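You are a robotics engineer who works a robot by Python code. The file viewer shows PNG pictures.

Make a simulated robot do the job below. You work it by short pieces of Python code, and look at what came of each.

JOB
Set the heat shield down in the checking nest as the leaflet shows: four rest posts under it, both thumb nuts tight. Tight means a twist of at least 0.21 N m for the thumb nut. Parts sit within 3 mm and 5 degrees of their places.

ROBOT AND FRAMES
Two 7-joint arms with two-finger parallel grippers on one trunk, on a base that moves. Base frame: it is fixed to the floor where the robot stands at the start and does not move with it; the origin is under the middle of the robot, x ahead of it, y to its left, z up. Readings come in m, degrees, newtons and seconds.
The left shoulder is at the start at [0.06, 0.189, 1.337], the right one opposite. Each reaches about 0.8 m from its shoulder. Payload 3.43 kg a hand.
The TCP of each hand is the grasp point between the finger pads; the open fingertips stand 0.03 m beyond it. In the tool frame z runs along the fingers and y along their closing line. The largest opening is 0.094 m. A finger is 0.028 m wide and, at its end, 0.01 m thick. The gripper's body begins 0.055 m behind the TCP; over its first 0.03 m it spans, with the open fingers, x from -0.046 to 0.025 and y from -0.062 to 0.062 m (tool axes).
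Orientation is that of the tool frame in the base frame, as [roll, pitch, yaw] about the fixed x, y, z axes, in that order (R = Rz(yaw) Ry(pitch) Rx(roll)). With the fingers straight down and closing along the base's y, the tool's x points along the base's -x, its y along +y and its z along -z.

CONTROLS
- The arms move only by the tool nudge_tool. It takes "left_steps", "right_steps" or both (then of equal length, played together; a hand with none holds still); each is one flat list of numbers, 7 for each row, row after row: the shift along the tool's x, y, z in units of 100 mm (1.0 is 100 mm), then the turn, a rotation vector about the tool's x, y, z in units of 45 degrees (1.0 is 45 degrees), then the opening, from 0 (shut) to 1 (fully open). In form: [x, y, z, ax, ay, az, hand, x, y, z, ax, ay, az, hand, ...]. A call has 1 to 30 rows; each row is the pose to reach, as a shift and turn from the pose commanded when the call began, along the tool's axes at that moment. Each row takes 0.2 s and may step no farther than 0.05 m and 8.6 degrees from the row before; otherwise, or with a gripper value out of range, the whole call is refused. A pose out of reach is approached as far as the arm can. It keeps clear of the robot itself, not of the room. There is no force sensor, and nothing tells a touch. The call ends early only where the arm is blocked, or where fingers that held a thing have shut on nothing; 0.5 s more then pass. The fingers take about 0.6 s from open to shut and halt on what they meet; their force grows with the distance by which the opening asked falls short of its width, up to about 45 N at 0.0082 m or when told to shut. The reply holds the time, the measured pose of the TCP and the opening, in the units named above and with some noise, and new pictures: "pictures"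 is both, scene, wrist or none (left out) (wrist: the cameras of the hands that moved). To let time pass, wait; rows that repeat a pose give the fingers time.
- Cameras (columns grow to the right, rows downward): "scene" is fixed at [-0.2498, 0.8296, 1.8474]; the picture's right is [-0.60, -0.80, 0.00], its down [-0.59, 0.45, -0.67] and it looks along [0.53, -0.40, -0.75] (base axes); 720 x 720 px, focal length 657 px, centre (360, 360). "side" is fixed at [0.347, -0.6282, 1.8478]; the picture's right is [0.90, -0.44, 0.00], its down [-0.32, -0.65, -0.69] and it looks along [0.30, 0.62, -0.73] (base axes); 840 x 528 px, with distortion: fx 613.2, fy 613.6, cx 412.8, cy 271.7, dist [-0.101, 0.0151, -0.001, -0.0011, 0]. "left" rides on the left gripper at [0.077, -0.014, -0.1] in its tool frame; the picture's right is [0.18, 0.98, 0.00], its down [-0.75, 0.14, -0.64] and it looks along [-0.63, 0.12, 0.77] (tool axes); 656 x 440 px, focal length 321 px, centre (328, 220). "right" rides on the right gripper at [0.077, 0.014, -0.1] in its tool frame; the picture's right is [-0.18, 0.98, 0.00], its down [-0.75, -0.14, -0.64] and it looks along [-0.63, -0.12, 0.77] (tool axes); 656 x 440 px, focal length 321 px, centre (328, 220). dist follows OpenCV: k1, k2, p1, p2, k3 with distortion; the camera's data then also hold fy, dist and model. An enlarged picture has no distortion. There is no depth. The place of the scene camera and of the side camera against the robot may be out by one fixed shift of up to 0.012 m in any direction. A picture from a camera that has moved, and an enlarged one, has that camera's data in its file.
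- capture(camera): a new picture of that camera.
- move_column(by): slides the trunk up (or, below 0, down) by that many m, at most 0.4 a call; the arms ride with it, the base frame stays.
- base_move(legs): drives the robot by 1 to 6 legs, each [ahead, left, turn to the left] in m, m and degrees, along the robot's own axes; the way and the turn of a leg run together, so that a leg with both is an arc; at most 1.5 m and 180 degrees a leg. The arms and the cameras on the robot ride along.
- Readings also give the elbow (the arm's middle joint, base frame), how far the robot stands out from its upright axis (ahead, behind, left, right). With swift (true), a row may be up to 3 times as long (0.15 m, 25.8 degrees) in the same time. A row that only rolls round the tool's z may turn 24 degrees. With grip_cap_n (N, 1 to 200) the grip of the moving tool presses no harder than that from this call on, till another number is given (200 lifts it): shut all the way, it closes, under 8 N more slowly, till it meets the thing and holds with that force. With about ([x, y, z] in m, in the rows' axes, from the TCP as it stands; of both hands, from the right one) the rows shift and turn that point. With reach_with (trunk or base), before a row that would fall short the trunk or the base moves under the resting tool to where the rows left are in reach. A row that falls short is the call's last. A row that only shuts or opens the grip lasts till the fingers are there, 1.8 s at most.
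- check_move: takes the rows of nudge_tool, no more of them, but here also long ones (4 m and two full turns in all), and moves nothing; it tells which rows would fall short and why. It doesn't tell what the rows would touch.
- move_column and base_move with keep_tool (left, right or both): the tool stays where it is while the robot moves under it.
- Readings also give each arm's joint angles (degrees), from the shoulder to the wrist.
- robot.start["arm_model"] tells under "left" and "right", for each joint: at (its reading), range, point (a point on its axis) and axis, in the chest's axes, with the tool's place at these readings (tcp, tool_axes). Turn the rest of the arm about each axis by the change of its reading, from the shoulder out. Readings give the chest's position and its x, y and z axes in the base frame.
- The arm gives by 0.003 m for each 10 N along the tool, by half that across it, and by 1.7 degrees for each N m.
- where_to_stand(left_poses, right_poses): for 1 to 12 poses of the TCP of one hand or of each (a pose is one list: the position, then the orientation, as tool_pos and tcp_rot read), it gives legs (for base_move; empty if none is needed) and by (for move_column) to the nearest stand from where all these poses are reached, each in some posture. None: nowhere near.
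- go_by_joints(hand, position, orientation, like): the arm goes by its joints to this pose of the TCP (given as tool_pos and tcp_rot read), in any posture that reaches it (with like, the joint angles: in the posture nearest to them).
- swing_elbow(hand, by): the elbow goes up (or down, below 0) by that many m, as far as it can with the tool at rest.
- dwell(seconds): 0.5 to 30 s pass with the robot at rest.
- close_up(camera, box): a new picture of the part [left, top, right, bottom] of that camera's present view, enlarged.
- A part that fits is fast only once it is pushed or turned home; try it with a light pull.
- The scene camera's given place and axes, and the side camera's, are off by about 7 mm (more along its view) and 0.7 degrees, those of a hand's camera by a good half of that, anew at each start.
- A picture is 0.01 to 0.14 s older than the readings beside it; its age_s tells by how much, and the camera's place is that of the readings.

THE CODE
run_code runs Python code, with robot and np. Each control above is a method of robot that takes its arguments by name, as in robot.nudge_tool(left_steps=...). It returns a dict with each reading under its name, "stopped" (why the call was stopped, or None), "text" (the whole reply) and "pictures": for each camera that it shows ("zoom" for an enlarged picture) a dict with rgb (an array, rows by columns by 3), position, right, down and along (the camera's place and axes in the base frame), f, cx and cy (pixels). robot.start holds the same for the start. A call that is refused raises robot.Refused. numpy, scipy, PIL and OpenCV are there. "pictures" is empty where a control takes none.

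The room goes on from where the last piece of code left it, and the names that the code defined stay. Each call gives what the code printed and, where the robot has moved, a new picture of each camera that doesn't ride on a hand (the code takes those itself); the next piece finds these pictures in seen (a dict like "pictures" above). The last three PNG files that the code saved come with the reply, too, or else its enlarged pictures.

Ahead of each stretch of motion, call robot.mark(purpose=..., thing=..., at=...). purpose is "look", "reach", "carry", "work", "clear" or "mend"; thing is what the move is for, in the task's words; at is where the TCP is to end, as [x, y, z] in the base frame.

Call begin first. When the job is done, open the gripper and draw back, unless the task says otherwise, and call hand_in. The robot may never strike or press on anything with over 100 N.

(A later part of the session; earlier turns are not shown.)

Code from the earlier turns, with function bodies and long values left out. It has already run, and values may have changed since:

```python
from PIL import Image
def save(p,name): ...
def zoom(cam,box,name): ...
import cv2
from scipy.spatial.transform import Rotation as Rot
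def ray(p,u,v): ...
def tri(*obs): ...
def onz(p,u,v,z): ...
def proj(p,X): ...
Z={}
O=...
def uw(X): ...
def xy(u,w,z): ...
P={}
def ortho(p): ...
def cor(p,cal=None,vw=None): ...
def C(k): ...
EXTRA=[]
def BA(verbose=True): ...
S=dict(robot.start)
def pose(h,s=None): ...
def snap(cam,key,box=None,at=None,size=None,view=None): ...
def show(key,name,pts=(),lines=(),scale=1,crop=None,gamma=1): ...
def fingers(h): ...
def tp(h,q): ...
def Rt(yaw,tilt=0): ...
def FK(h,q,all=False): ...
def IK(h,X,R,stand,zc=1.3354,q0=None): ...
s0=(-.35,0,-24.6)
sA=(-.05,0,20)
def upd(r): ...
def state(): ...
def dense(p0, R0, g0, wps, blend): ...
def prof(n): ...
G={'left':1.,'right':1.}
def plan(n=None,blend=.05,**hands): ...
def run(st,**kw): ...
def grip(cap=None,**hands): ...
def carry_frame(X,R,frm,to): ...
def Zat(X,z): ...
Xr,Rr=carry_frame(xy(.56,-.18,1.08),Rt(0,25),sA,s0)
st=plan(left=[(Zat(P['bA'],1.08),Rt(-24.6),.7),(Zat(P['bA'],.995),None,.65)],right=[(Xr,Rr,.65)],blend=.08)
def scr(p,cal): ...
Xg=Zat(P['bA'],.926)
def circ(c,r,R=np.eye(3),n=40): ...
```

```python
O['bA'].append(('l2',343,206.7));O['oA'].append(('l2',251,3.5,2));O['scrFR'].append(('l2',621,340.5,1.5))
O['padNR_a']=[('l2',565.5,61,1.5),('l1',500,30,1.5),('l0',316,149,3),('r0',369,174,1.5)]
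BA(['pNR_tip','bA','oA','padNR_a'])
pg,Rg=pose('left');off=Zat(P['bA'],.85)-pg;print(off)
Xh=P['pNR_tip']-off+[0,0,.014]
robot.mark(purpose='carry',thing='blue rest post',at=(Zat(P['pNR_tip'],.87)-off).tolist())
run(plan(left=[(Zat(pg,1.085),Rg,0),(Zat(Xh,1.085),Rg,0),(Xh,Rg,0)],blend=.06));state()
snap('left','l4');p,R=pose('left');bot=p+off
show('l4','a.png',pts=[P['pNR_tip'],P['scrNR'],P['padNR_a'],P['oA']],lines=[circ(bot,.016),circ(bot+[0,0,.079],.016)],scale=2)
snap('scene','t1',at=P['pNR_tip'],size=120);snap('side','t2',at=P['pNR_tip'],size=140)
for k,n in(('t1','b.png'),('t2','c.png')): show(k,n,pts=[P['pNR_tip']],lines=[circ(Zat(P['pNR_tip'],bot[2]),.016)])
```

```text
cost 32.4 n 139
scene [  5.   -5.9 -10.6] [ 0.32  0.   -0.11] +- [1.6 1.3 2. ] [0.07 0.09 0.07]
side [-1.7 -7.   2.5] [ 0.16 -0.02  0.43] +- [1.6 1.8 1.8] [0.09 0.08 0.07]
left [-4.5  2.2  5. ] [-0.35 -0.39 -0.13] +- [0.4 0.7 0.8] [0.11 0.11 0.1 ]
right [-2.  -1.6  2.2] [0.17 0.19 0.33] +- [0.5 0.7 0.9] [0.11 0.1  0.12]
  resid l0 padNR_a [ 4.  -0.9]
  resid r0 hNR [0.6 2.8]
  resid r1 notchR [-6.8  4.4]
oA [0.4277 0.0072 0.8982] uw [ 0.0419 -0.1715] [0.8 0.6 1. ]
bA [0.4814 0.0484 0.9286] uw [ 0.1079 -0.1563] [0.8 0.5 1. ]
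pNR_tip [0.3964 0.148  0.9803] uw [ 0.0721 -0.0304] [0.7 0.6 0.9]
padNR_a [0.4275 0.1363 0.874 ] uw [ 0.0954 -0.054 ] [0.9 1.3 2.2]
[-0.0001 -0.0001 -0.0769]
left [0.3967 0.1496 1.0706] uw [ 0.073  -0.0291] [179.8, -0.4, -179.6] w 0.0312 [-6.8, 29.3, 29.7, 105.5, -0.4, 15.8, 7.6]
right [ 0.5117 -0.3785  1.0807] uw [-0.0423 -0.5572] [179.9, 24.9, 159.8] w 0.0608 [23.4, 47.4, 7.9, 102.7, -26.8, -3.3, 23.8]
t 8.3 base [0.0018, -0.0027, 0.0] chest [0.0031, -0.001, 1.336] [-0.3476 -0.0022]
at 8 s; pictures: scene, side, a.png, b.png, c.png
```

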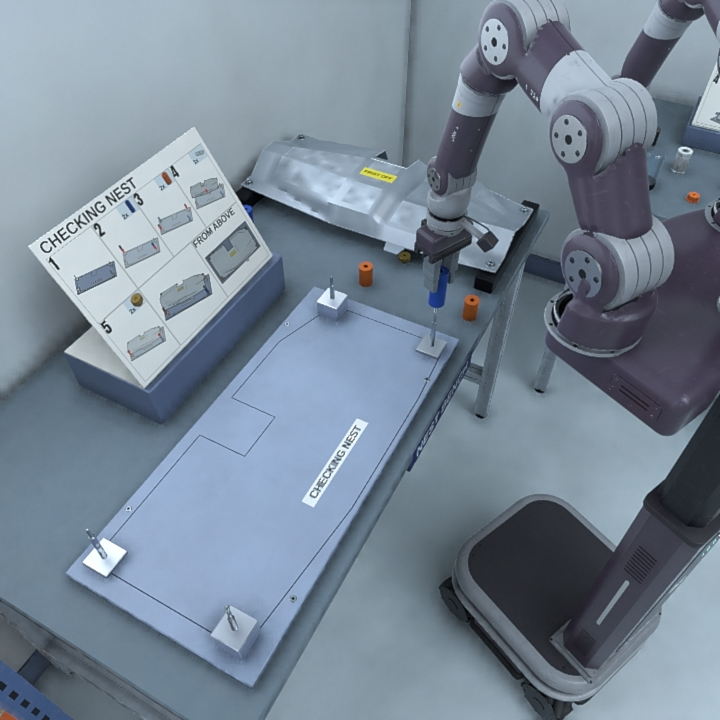

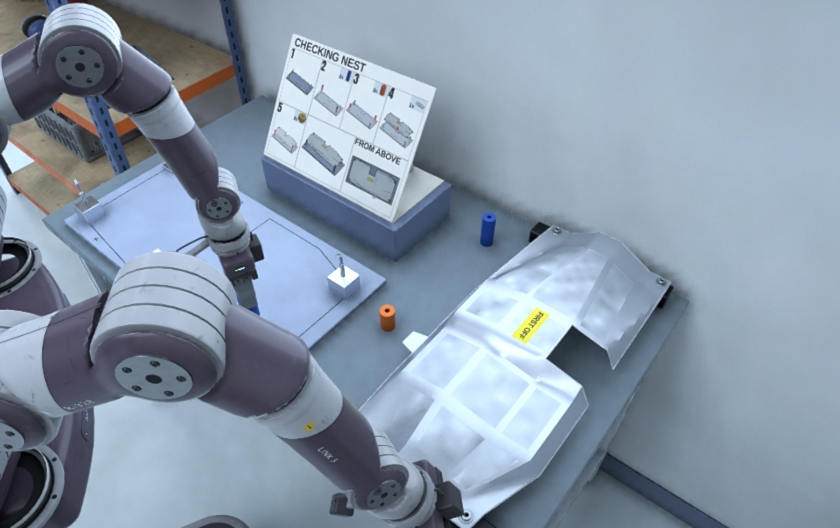

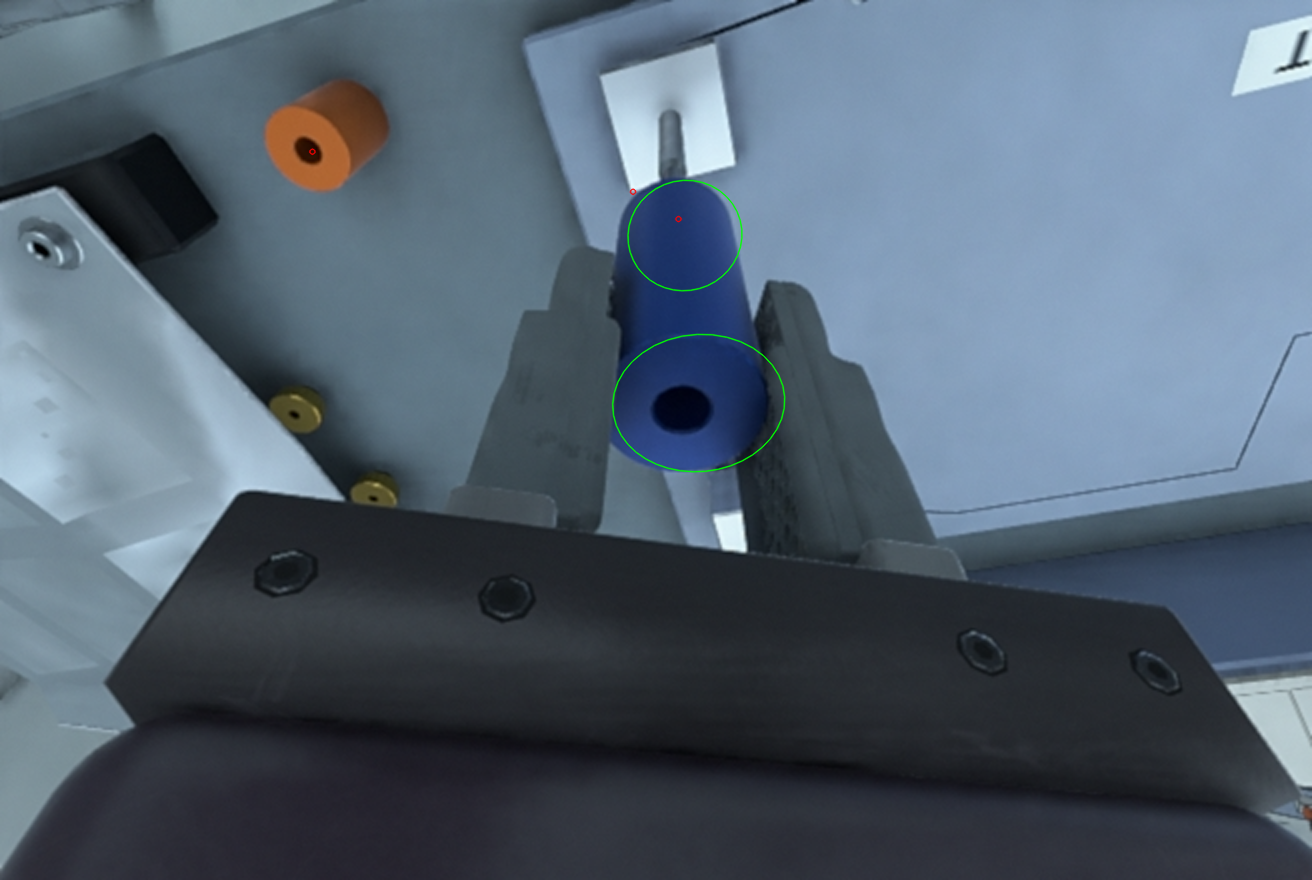

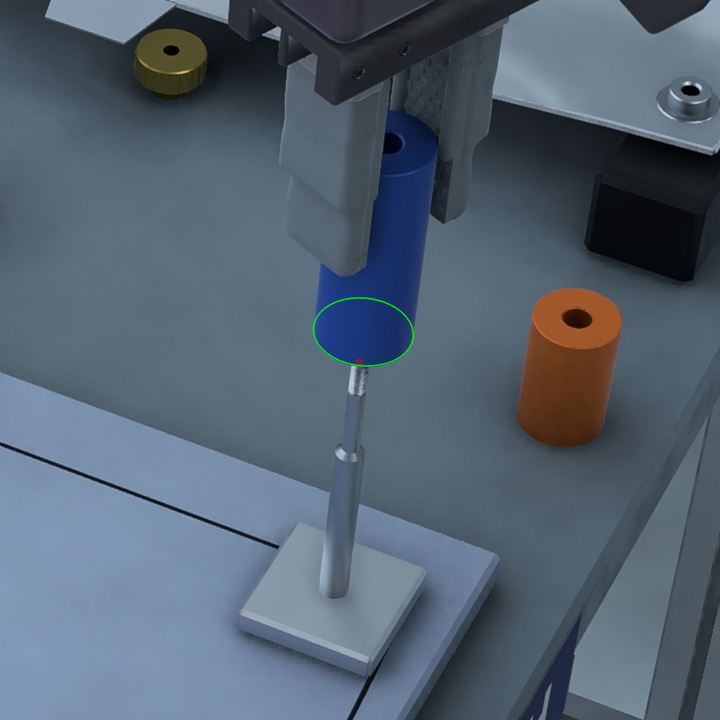

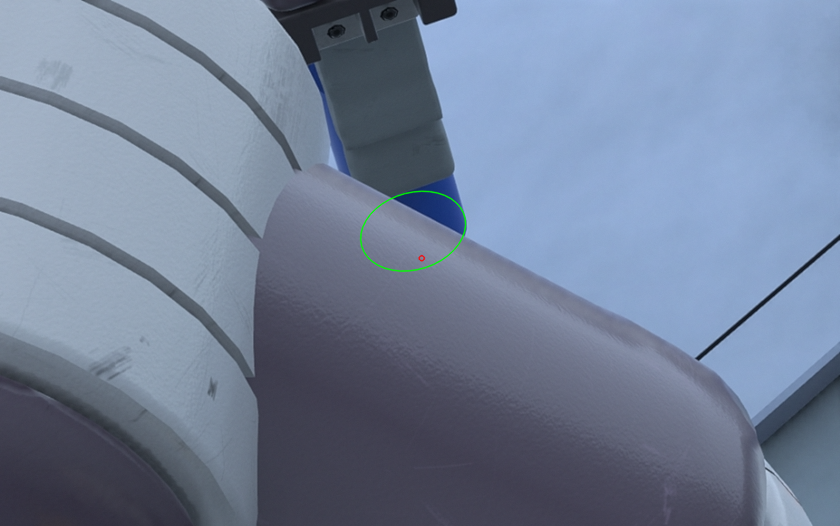

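```python
def rel(n=None,**hands):
    # world-frame shifts from the commanded pose; value: list of (shift, grip)
    return run(plan(n=n,**{h:[(pose(h)[0]+np.array(d),None,g) for d,g in w] for h,w in hands.items()}))
def mask(rgb,col):
    hsv=cv2.cvtColor(np.ascontiguousarray(rgb).astype(np.uint8),cv2.COLOR_RGB2HSV);H,Sa=hsv[...,0],hsv[...,1]
    return {'blue':(H>103)&(H<125)&(Sa>135),'orange':(H<17)&(Sa>110),'brass':(H>17)&(H<45)&(Sa>80)}[col]
def same(k1,k2,col):
    a=mask(Z[k1]['rgb'],col)[70:260,290:400];b=mask(Z[k2]['rgb'],col)[70:260,290:400];return (a&b).sum()/max(1,(a|b).sum())
O['oA'].append(('l4',154,75.5));O['hNR'].append(('l4',19.5,123.5));O['nut1'].append(('l4',147.2,207.5));O['nut2'].append(('l4',186.7,249.5));O['cornNR'].append(('l4',262,21,2))
rel(n=5,left=[((-.0007,0,-.010),0),((-.0007,0,-.05),0)]);snap('left','l5');s=same('l4','l5','blue');print(s);state()
if s>.85:
    rel(n=6,left=[((0,0,-.076),0)]);state();snap('left','l6');print(same('l4','l6','blue'))
    show('l6','a.png',scale=2)
else: show('l5','a.png',scale=2)
snap('scene','t1',at=Zat(P['pNR_tip'],.92),size=120);show('t1','b.png',lines=[circ(Zat(P['pNR_tip'],.870),.016)[5:25]])
```

```text
0.9861158144260075
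left [0.3973 0.1483 1.0203] uw [ 0.073  -0.0305] [179.8, -0.4, -179.6] w 0.0312 [-7.0, 37.0, 32.3, 100.6, -0.6, 10.3, 7.9]
right [ 0.5115 -0.3784  1.0809] uw [-0.0424 -0.557 ] [179.9, 24.9, 159.8] w 0.0608 [23.4, 47.4, 7.9, 102.7, -26.8, -3.4, 23.8]
t 9.5 base [0.0018, -0.0027, 0.0] chest [0.003, -0.0008, 1.336] [-0.3476 -0.002 ]
left [0.3972 0.1484 0.9507] uw [ 0.0729 -0.0304] [179.8, -0.1, -179.8] w 0.0309 [-6.9, 49.6, 34.4, 91.3, -1.4, 4.9, 8.5]
right [ 0.5098 -0.3777  1.0814] uw [-0.0437 -0.5556] [179.7, 25.0, 159.8] w 0.0608 [23.4, 47.6, 7.9, 102.4, -26.8, -3.3, 23.8]
t 11.2 base [0.0017, -0.0027, 0.0] chest [0.0009, -0.0009, 1.3376] [-0.3496 -0.0012]
0.9102063580591188
at 11 s; pictures: scene, side, a.png, b.png
```

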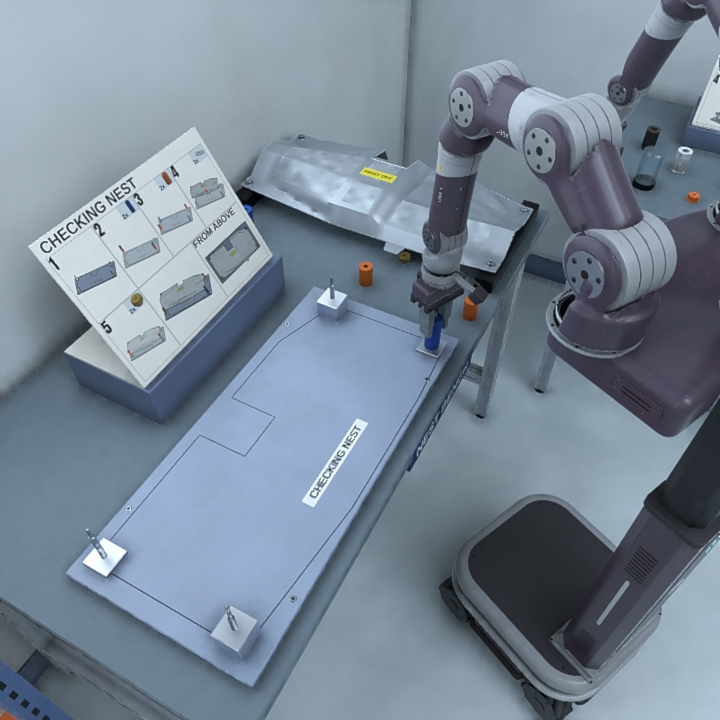

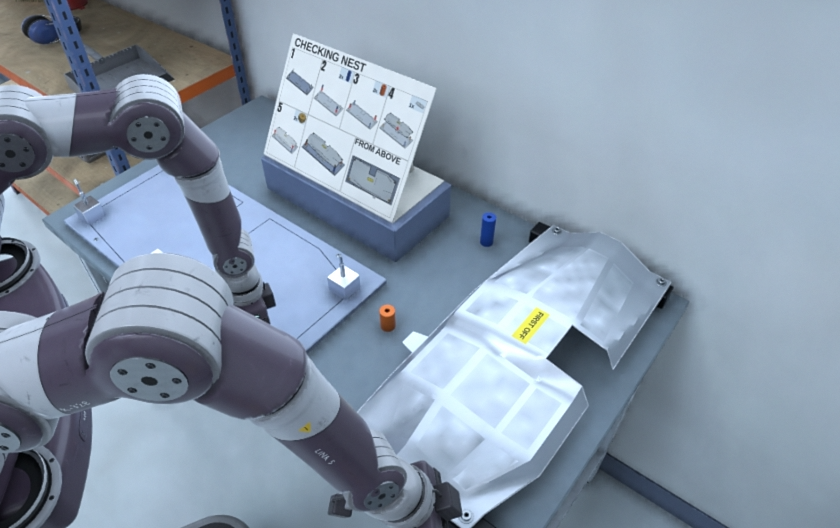

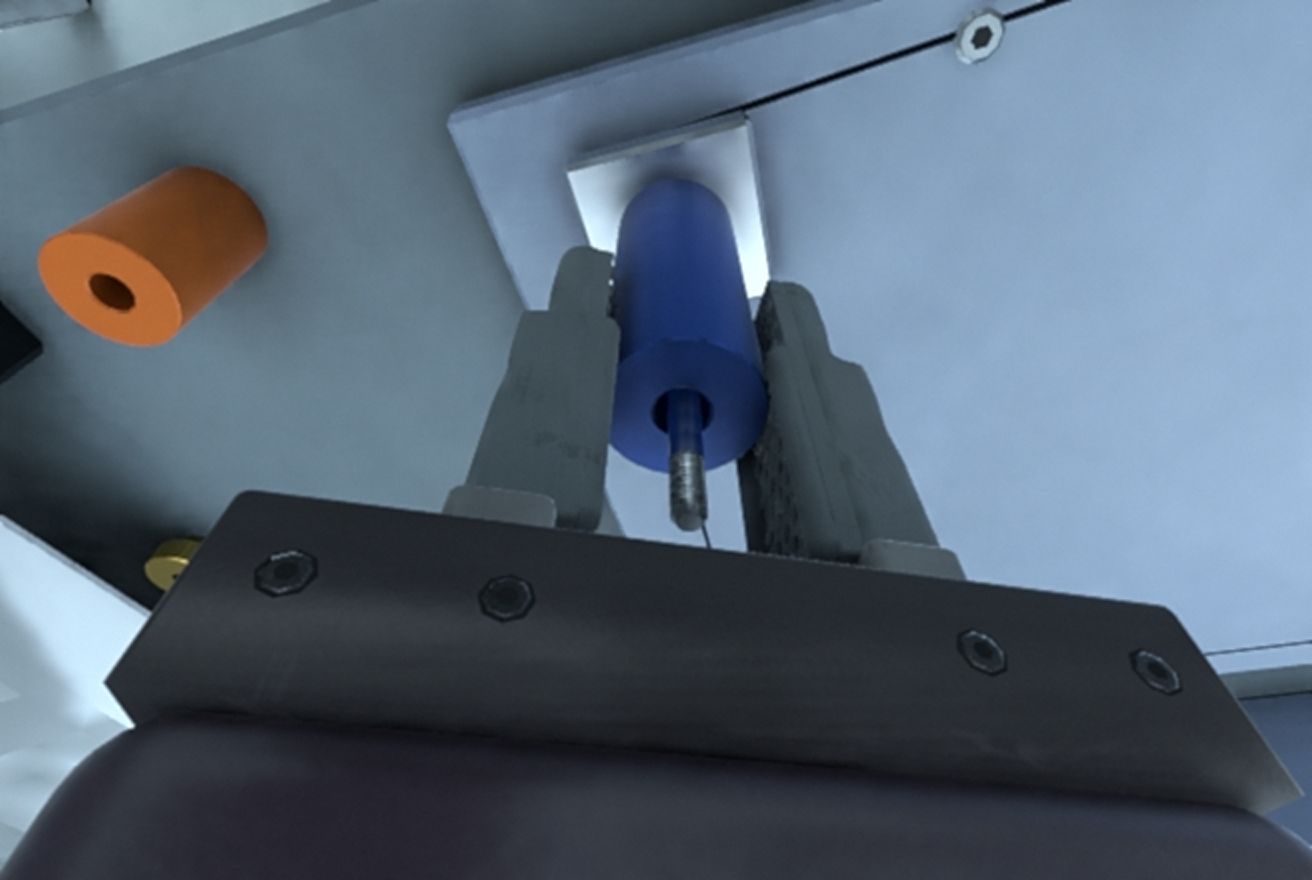

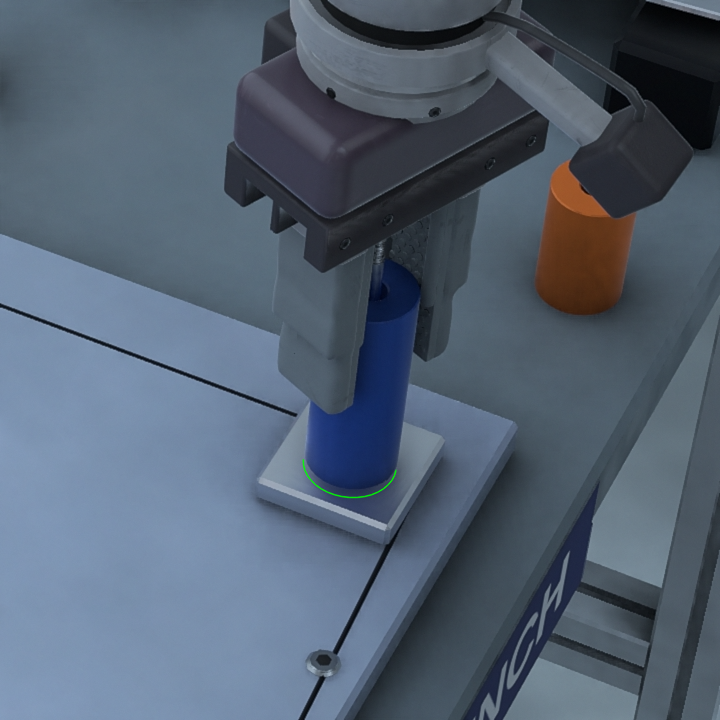

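```python
O['oA'].append(('l6',56,146));O['scrNR'].append(('l6',490.5,19));O['cornNR'].append(('l6',224,62,2));O['pNR_tip'].append(('l6',343.5,261,2))
robot.mark(purpose='work',thing='blue rest post',at=Zat(pose('left')[0],.953).tolist())
rel(n=2,left=[((0,0,.0085),0)]);state()
snap('scene','t2',at=Zat(P['pNR_tip'],.92),size=120);snap('left','l7');show('l7','a.png',scale=2)
Image.fromarray(np.hstack([cv2.resize(np.ascontiguousarray(Z[k]['rgb'][200:560,240:460]),None,fx=2.5,fy=2.5,interpolation=cv2.INTER_CUBIC) for k in('t1','t2')])).save('b.png')
```

```text
left [0.3972 0.1484 0.9527] uw [ 0.0729 -0.0304] [179.8, -0.2, -179.8] w 0.0313 [-7.0, 48.7, 34.6, 92.1, -1.6, 4.8, 8.8]
right [ 0.5114 -0.3775  1.0807] uw [-0.0422 -0.5561] [179.8, 25.0, 159.8] w 0.0608 [23.4, 47.3, 7.9, 102.8, -26.8, -3.4, 23.8]
t 12.0 base [0.0018, -0.0027, 0.0] chest [0.0037, -0.0004, 1.3365] [-0.3468 -0.0019]
at 12 s; pictures: scene, side, a.png, b.png
```

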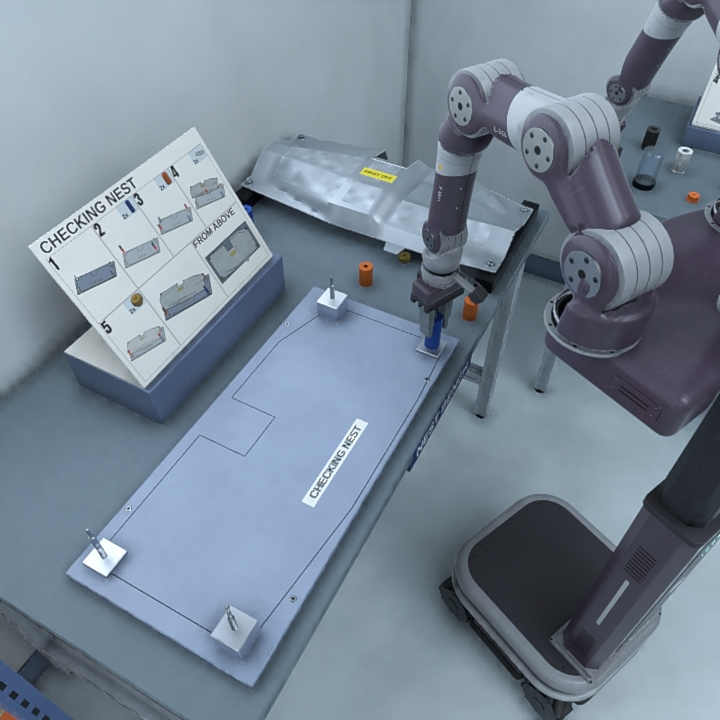

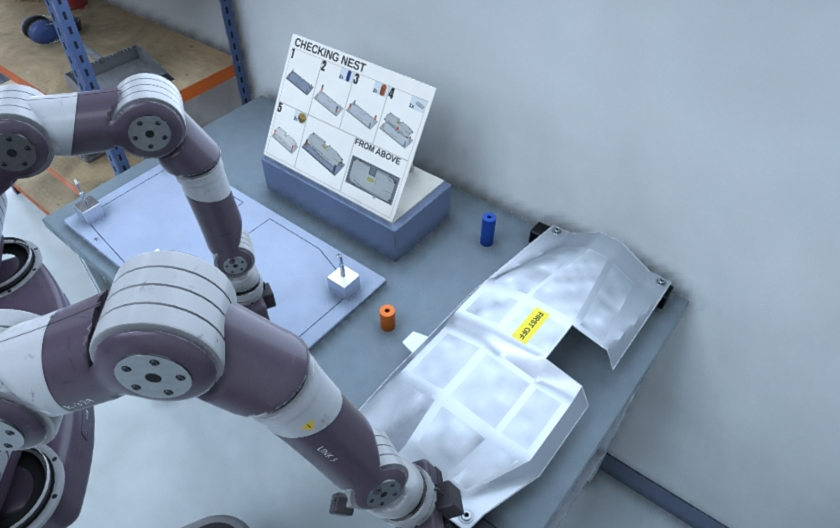

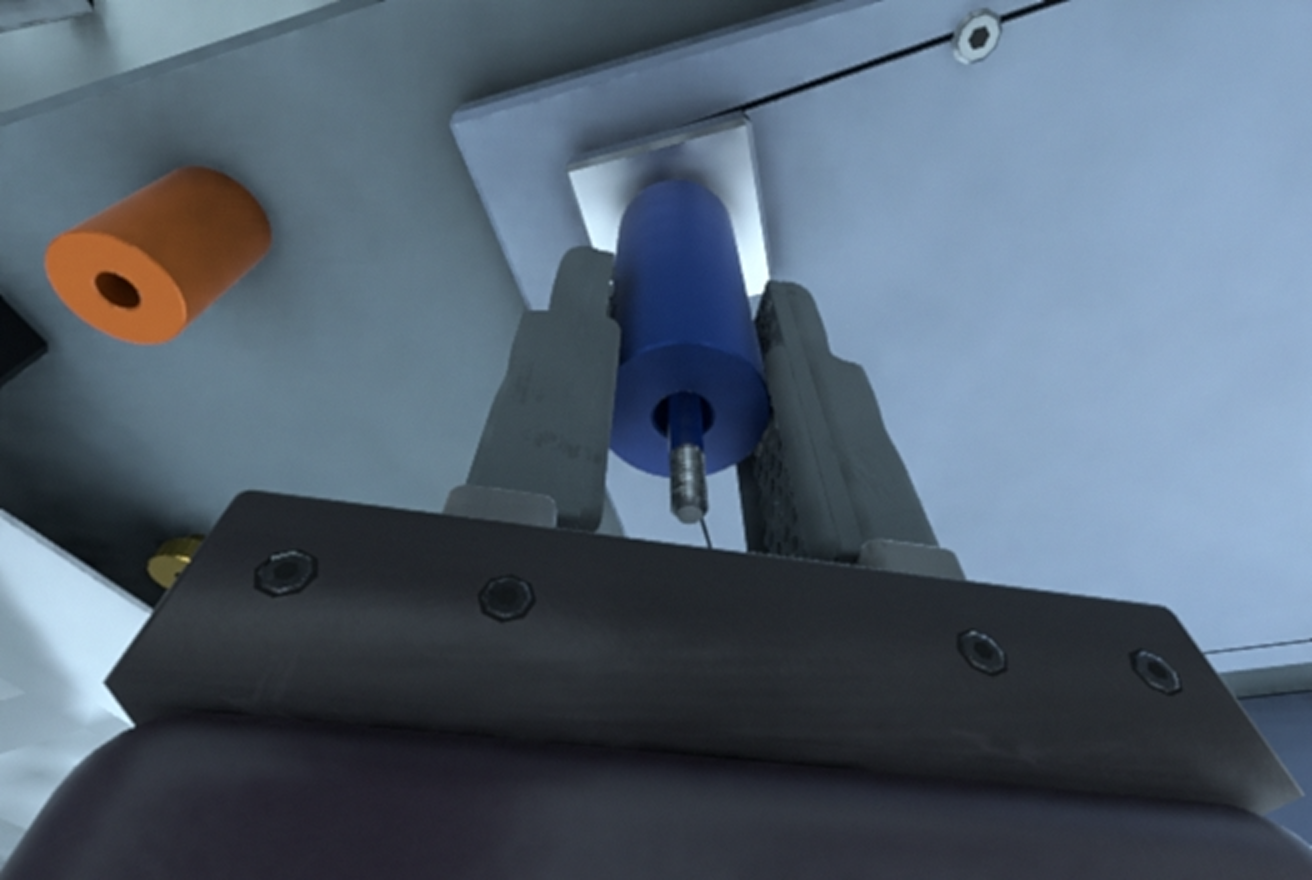

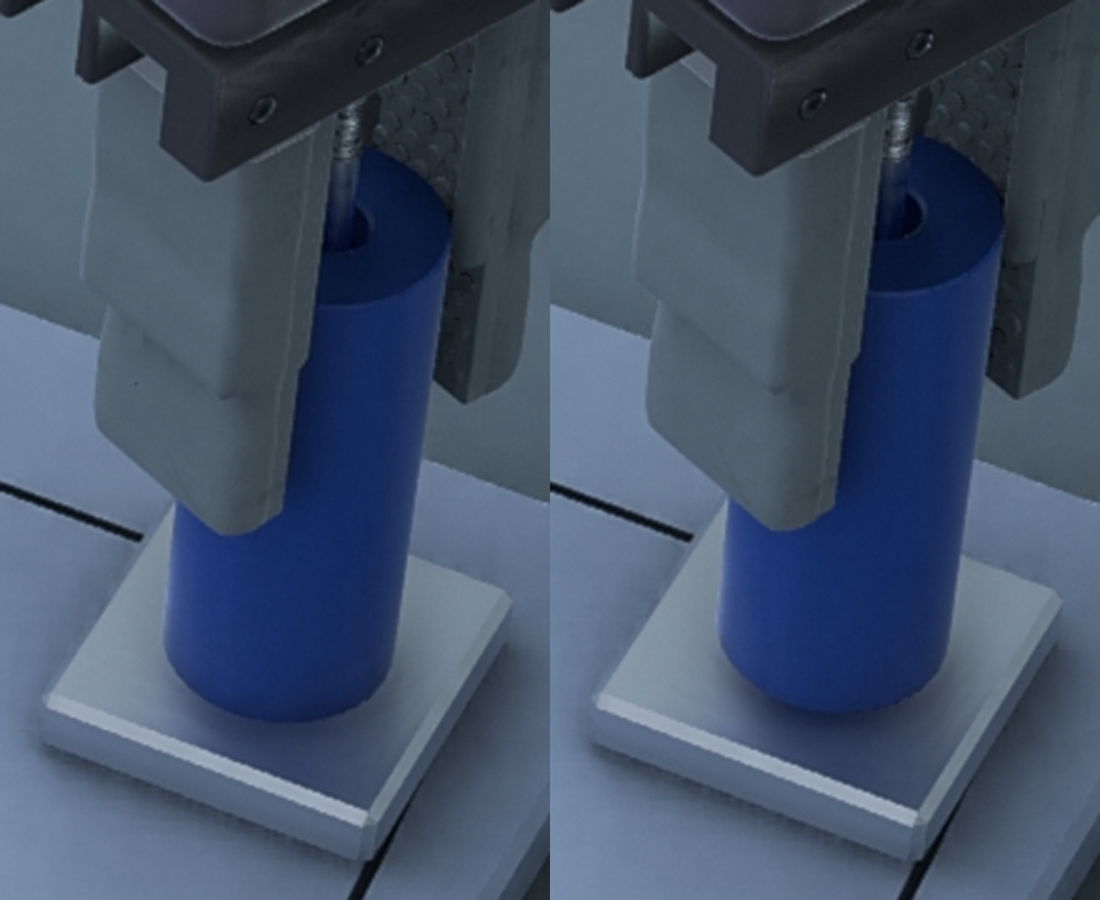

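```python
BA(['oA','pNR_tip','bB','pNL_tip'])
robot.mark(purpose='work',thing='blue rest post',at=Zat(pose('left')[0],.949).tolist())
rel(n=2,left=[((0,0,-.006),0)])
robot.mark(purpose='clear',thing='blue rest post',at=Zat(pose('left')[0],1.04).tolist())
grip(left=.6)
Xg=Zat(P['oA'],.896)
robot.mark(purpose='reach',thing='orange rest post',at=Xg.tolist())
run(plan(left=[(Zat(pose('left')[0],1.055),None,.6),(Zat(Xg,1.055),Rt(-24.6),.6),(Zat(Xg,.945),None,.6)],blend=.045));state()
snap('left','l8');show('l8','a.png',pts=[P['oA']],lines=[circ(P['oA'],.016)],scale=2)
```

```text
cost 38.1 n 157
scene [  5.1  -6.1 -11.2] [ 0.3  -0.01 -0.13] +- [1.6 1.3 2. ] [0.07 0.09 0.07]
side [-1.5 -7.   2.4] [ 0.17 -0.03  0.41] +- [1.5 1.8 1.7] [0.09 0.08 0.06]
left [-4.4  2.4  5.3] [-0.33 -0.33 -0.14] +- [0.4 0.6 0.8] [0.1  0.11 0.1 ]
right [-2.  -1.5  2.3] [0.18 0.2  0.31] +- [0.5 0.7 0.9] [0.11 0.1  0.12]
  resid l0 padNR_a [ 4.  -0.8]
  resid r0 hNR [0.4 2.8]
  resid r1 notchR [-6.9  4.3]
oA [0.4277 0.0072 0.8979] uw [ 0.0419 -0.1715] [0.8 0.6 1. ]
pNR_tip [0.3964 0.148  0.9801] uw [ 0.072  -0.0304] [0.7 0.5 0.9]
bB [0.9676 0.2442 0.9288] uw [ 0.6315 -0.1807] [1.7 1.5 1.1]
pNL_tip [0.1277 0.7615 0.98  ] uw [0.0831 0.6392] [1.2 1.  1. ]
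left [0.4266 0.0078 0.947 ] uw [ 0.0411 -0.1705] [-179.9, 0.0, 179.9] w 0.0564 [-26.2, 57.5, 27.4, 78.2, 0.5, 16.6, 25.5]
right [ 0.5115 -0.3782  1.0817] uw [-0.0424 -0.5568] [179.7, 25.0, 159.8] w 0.0608 [23.4, 47.3, 8.0, 102.7, -26.7, -3.4, 23.7]
t 15.6 base [0.0018, -0.0027, 0.0] chest [0.002, -0.003, 1.3367] [-0.3494 -0.0036]
at 16 s; pictures: scene, side, a.png
```

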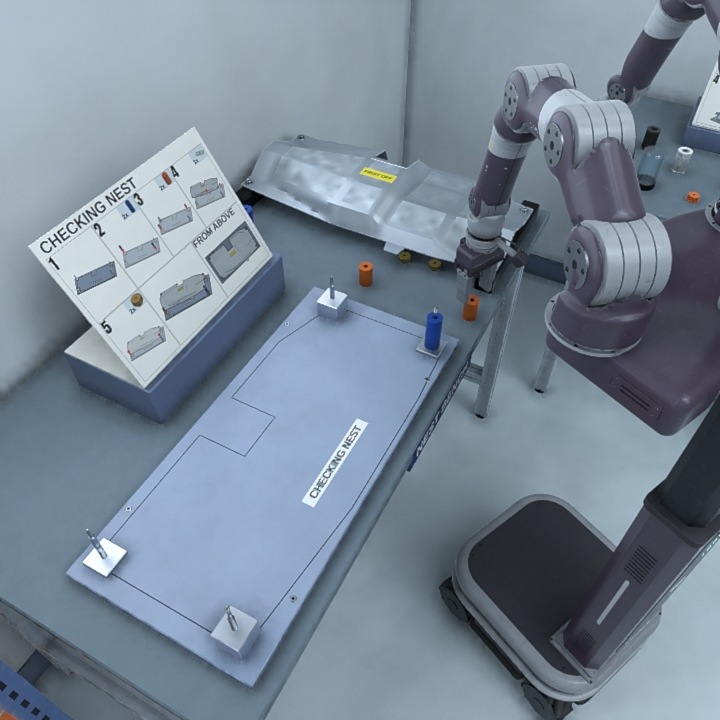

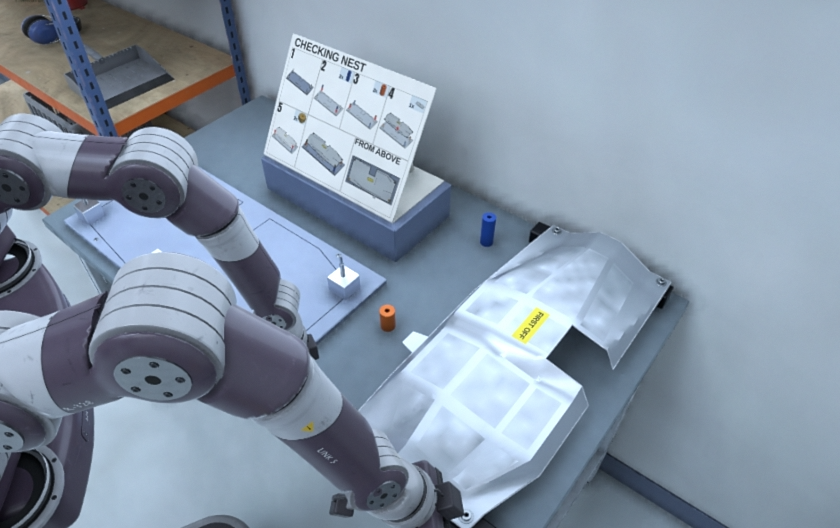

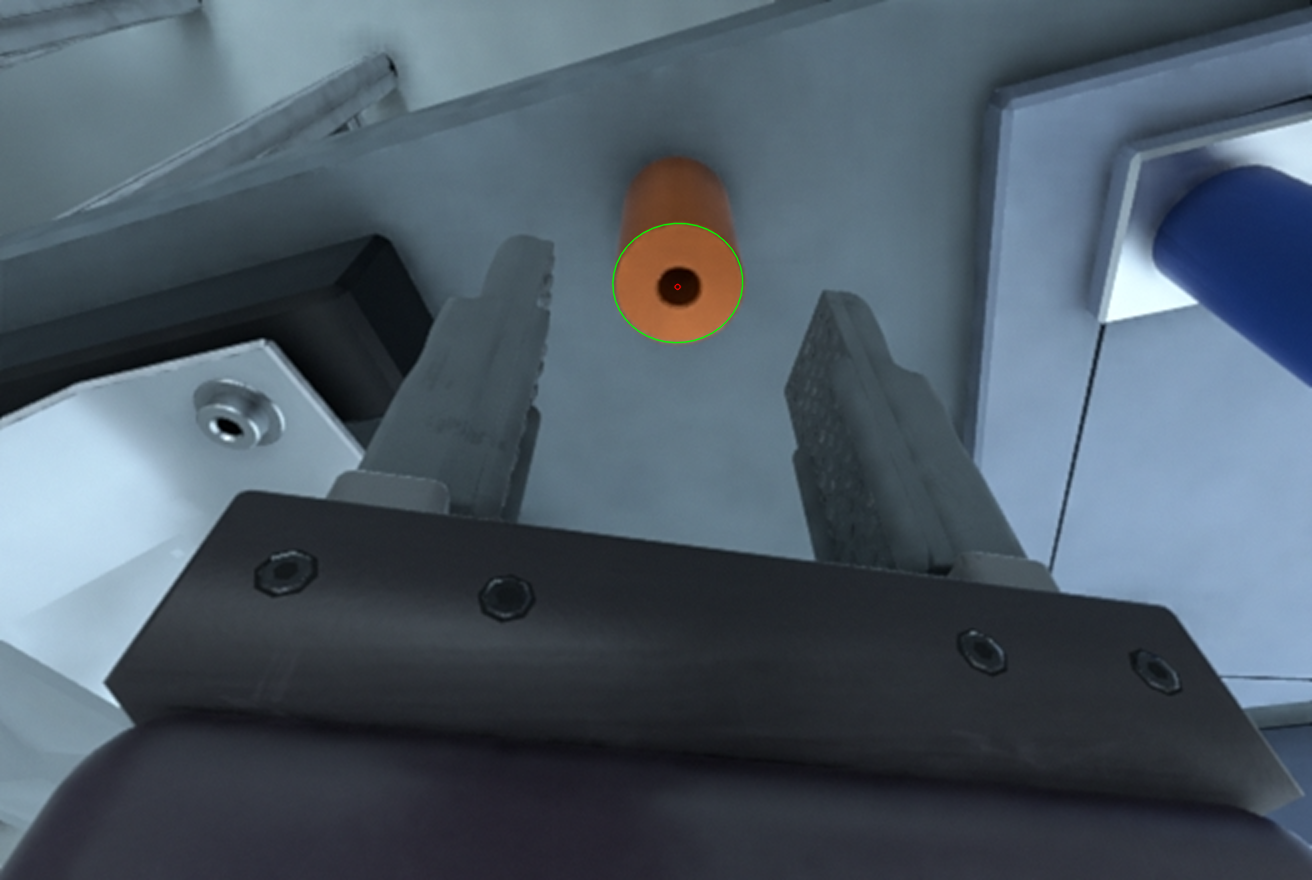

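```python
O['oA'].append(('l8',339.5,143.3));O['hNR'].append(('l8',113.7,213.5))
run(plan(left=[(Xg,None,.55)],n=4));grip(cap=20,left=0);state();snap('left','l9')
pgL,RgL=pose('left')
robot.mark(purpose='carry',thing='orange rest post',at=Zat(P['pNL_tip'],.951).tolist())
run(plan(left=[(Zat(pgL,1.11),RgL,0),(np.array([.38,.19,1.11]),RgL,0)],blend=.09));state()
def stand():
    x,y,h=S['robot x, y, heading'];q=uw([x,y,0]);return np.array([q[0],q[1],h-24.6])
def leg(frm,to):
    d=np.array(to[:2])-frm[:2];t=np.radians(to[2]-frm[2]);a=-np.radians(frm[2])-t/2
    v=np.array([[np.cos(a),-np.sin(a)],[np.sin(a),np.cos(a)]])@d*(1 if abs(t)<1e-6 else (t/2)/np.sin(t/2))
    return [float(v[0]),float(v[1]),float(to[2]-frm[2])]
robot.mark(purpose='reach',thing='blue rest post',at=P['bB'].tolist())
L=leg(stand(),sA);print(L)
r=upd(robot.base_move(legs=[L]));print(r['text']);print(stand());state()
snap('right','r2');show('r2','a.png',pts=[P[k] for k in('bB','hNL','hFL','shNL')],scale=2)
snap('left','l10');show('l10','b.png',scale=2)
```

```text
left [0.4274 0.0068 0.8942] uw [ 0.0414 -0.1717] [180.0, -0.1, 179.9] w 0.0309 [-26.3, 67.3, 26.7, 70.6, 0.3, 15.3, 25.9]
right [ 0.5118 -0.3781  1.0815] uw [-0.042  -0.5568] [179.8, 24.9, 159.8] w 0.0608 [23.4, 47.3, 8.0, 102.7, -26.7, -3.3, 23.7]
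t 18.4 base [0.0018, -0.0027, 0.0] chest [0.0022, -0.0029, 1.3366] [-0.3492 -0.0036]
left [0.3804 0.1907 1.1097] uw [0.0753 0.015 ] [180.0, -0.1, 179.8] w 0.0308 [0.4, 20.5, 30.0, 111.2, 0.3, 18.2, -0.8]
right [ 0.5115 -0.3782  1.0797] uw [-0.0424 -0.5568] [179.9, 24.9, 159.8] w 0.0608 [23.4, 47.2, 9.0, 101.8, -25.7, -3.5, 22.8]
t 20.9 base [0.0018, -0.0027, 0.0] chest [0.0037, -0.0013, 1.3384] [-0.3472 -0.0027]
[0.30680498119507266, 0.015611804792764507, 44.6]
clock: 23.9
left_tool_pos: [0.4098, 0.5297, 1.1099]
left_tcp_rot: [-179.9, -0.1, -135.7]
left_width: 0.0308
left_joint angles: [0.4, 20.5, 30.1, 111.2, 0.3, 18.1, -0.8]
left_elbow: [0.325, 0.443, 1.5608]
right_tool_pos: [0.9012, 0.2147, 1.0803]
right_tcp_rot: [179.9, 25.0, -155.8]
right_width: 0.0608
right_joint angles: [23.4, 47.1, 9.1, 101.9, -25.7, -3.5, 22.7]
right_elbow: [0.6997, 0.1279, 1.5046]
trunk travel left (down, up): [-0.911, 0.079]
robot x, y, heading: [0.2753, 0.1274, 44.4]
stands out: [0.548, 0.264, 0.262, 0.426]
chest position: [0.2739, 0.1278, 1.3385]
chest axes: [[0.7145, 0.6996, -0.0019], [-0.6996, 0.7145, 0.0005], [0.0017, 0.001, 1.0]]
[-0.0467  0.0012 19.8   ]
left [0.4098 0.5297 1.1099] uw [0.2431 0.311 ] [-179.9, -0.1, -135.7] w 0.0308 [0.4, 20.5, 30.1, 111.2, 0.3, 18.1, -0.8]
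right [0.9012 0.2147 1.0803] uw [ 0.5588 -0.1799] [179.9, 25.0, -155.8] w 0.0608 [23.4, 47.1, 9.1, 101.9, -25.7, -3.5, 22.7]
t 23.9 base [0.2753, 0.1274, 44.4] chest [0.2739, 0.1278, 1.3385] [-0.0478  0.0022]
at 24 s; pictures: scene, side, a.png, b.png
```

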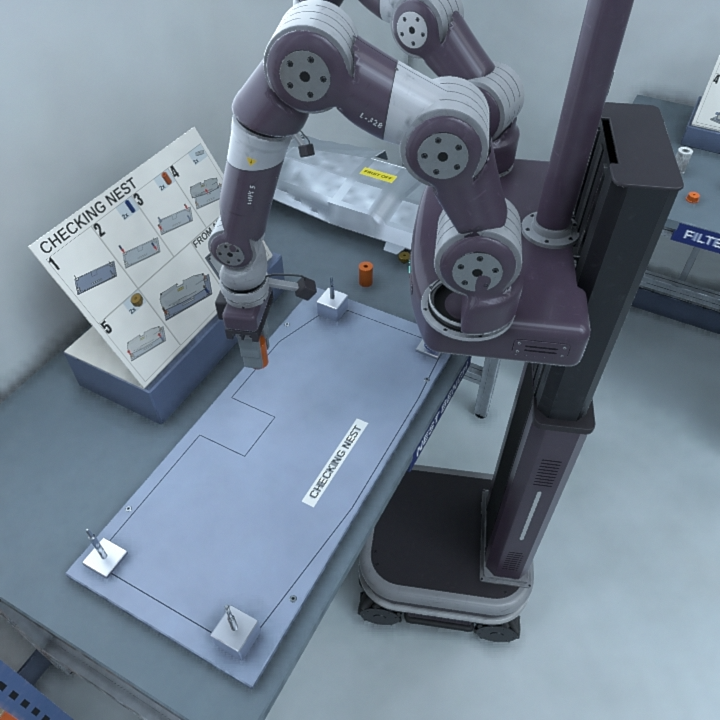

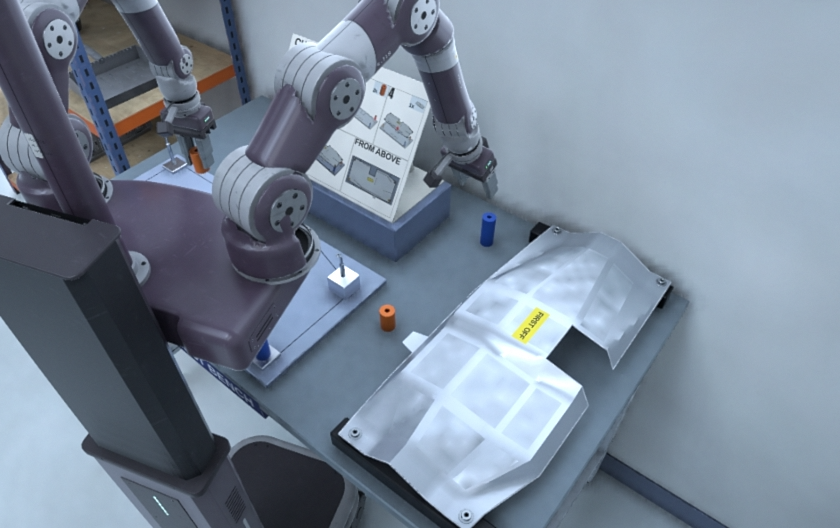

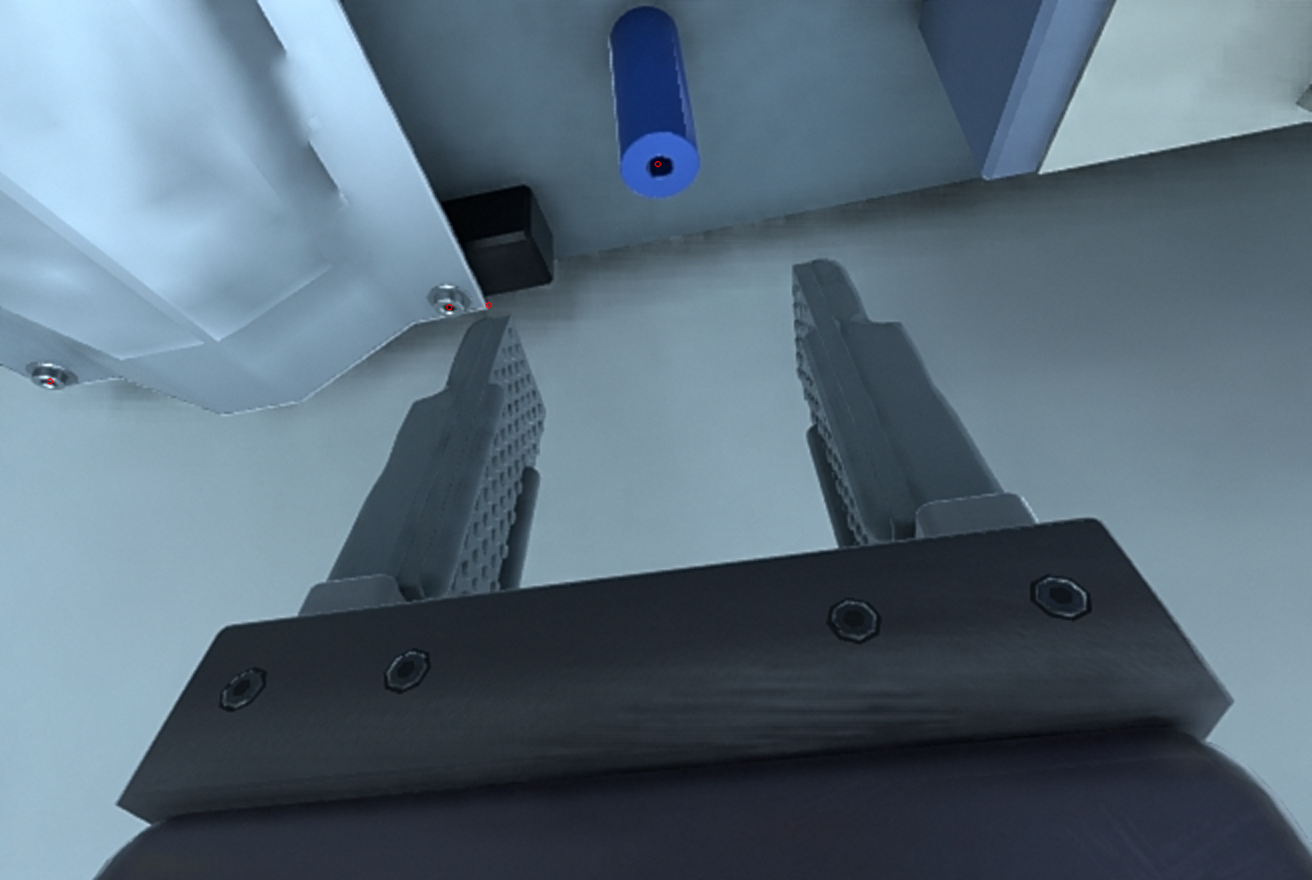

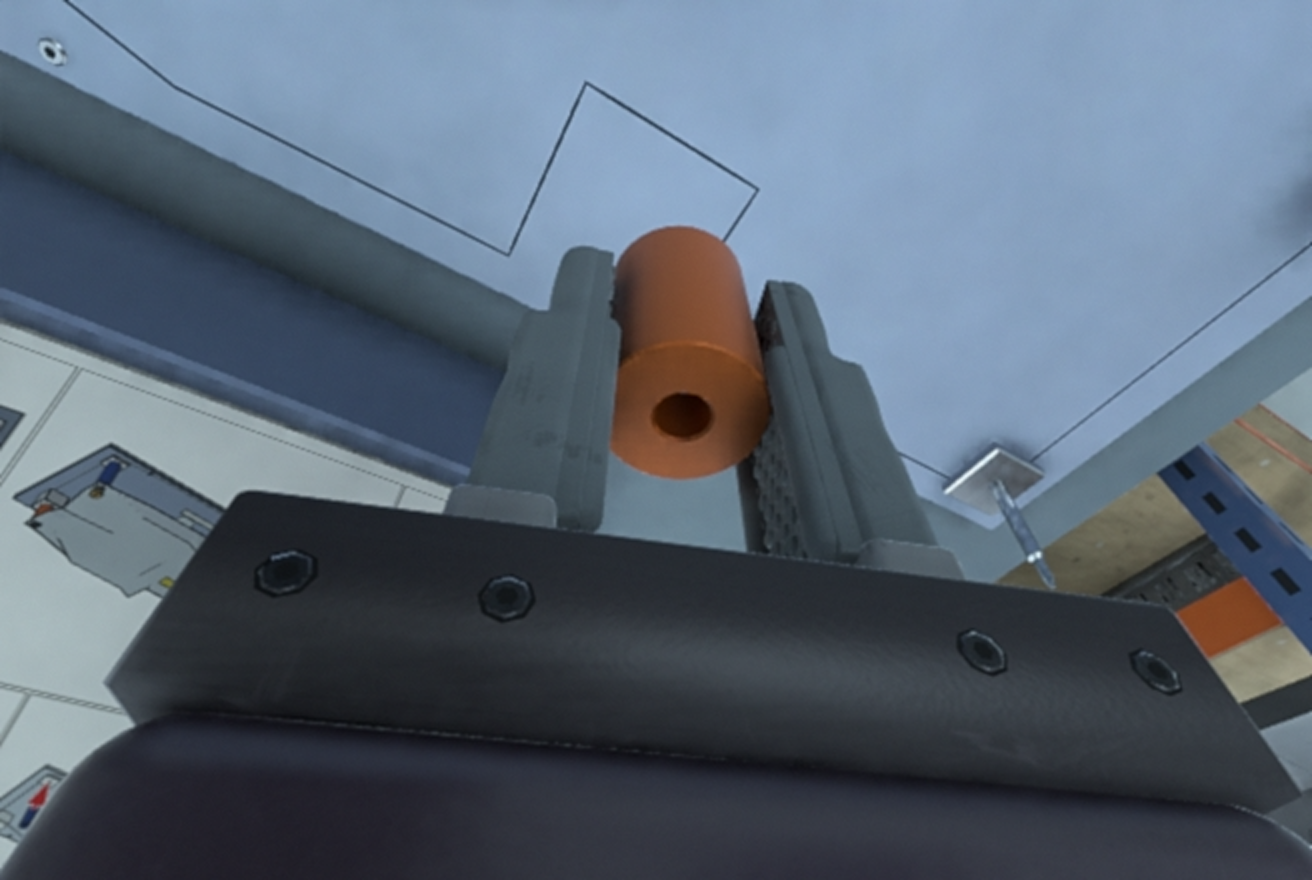

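```python
O['bB'].append(('r2',330,83));O['hNL'].append(('r2',224.5,154));O['hFL'].append(('r2',23.7,190.2));O['scrFR'].append(('l10',25.5,26.2))
print('room corner',uw(onz(C('r1'),344,127,0)),'table back',uw(onz(C('r2'),400,105.5,.85)))
FL0=onz(C('sc_L'),82,165,.9635)
snap('side','si_FL',at=FL0,size=140);snap('scene','sc_FL',at=Zat(FL0,.92),size=120)
show('si_FL','a.png');show('sc_FL','b.png');print(FL0,proj(C('si_FL'),FL0),proj(C('sc_FL'),FL0),proj(C('l10'),FL0))
snap('right','r2z',at=P['hNL'],size=110);show('r2z','c.png',scale=1.5);print(proj(C('r2z'),P['hNL']))
```

```text
room corner [ 0.7844 -1.4083  0.    ] table back [ 0.7563 -0.1071  0.85  ]
[0.3602 0.8691 0.9635] [425.0124 266.8206] [308.0415 281.9741] [527.0089 293.672 ]
[326.1162 220.5556]
at 24 s; pictures: a.png, b.png, c.png
```

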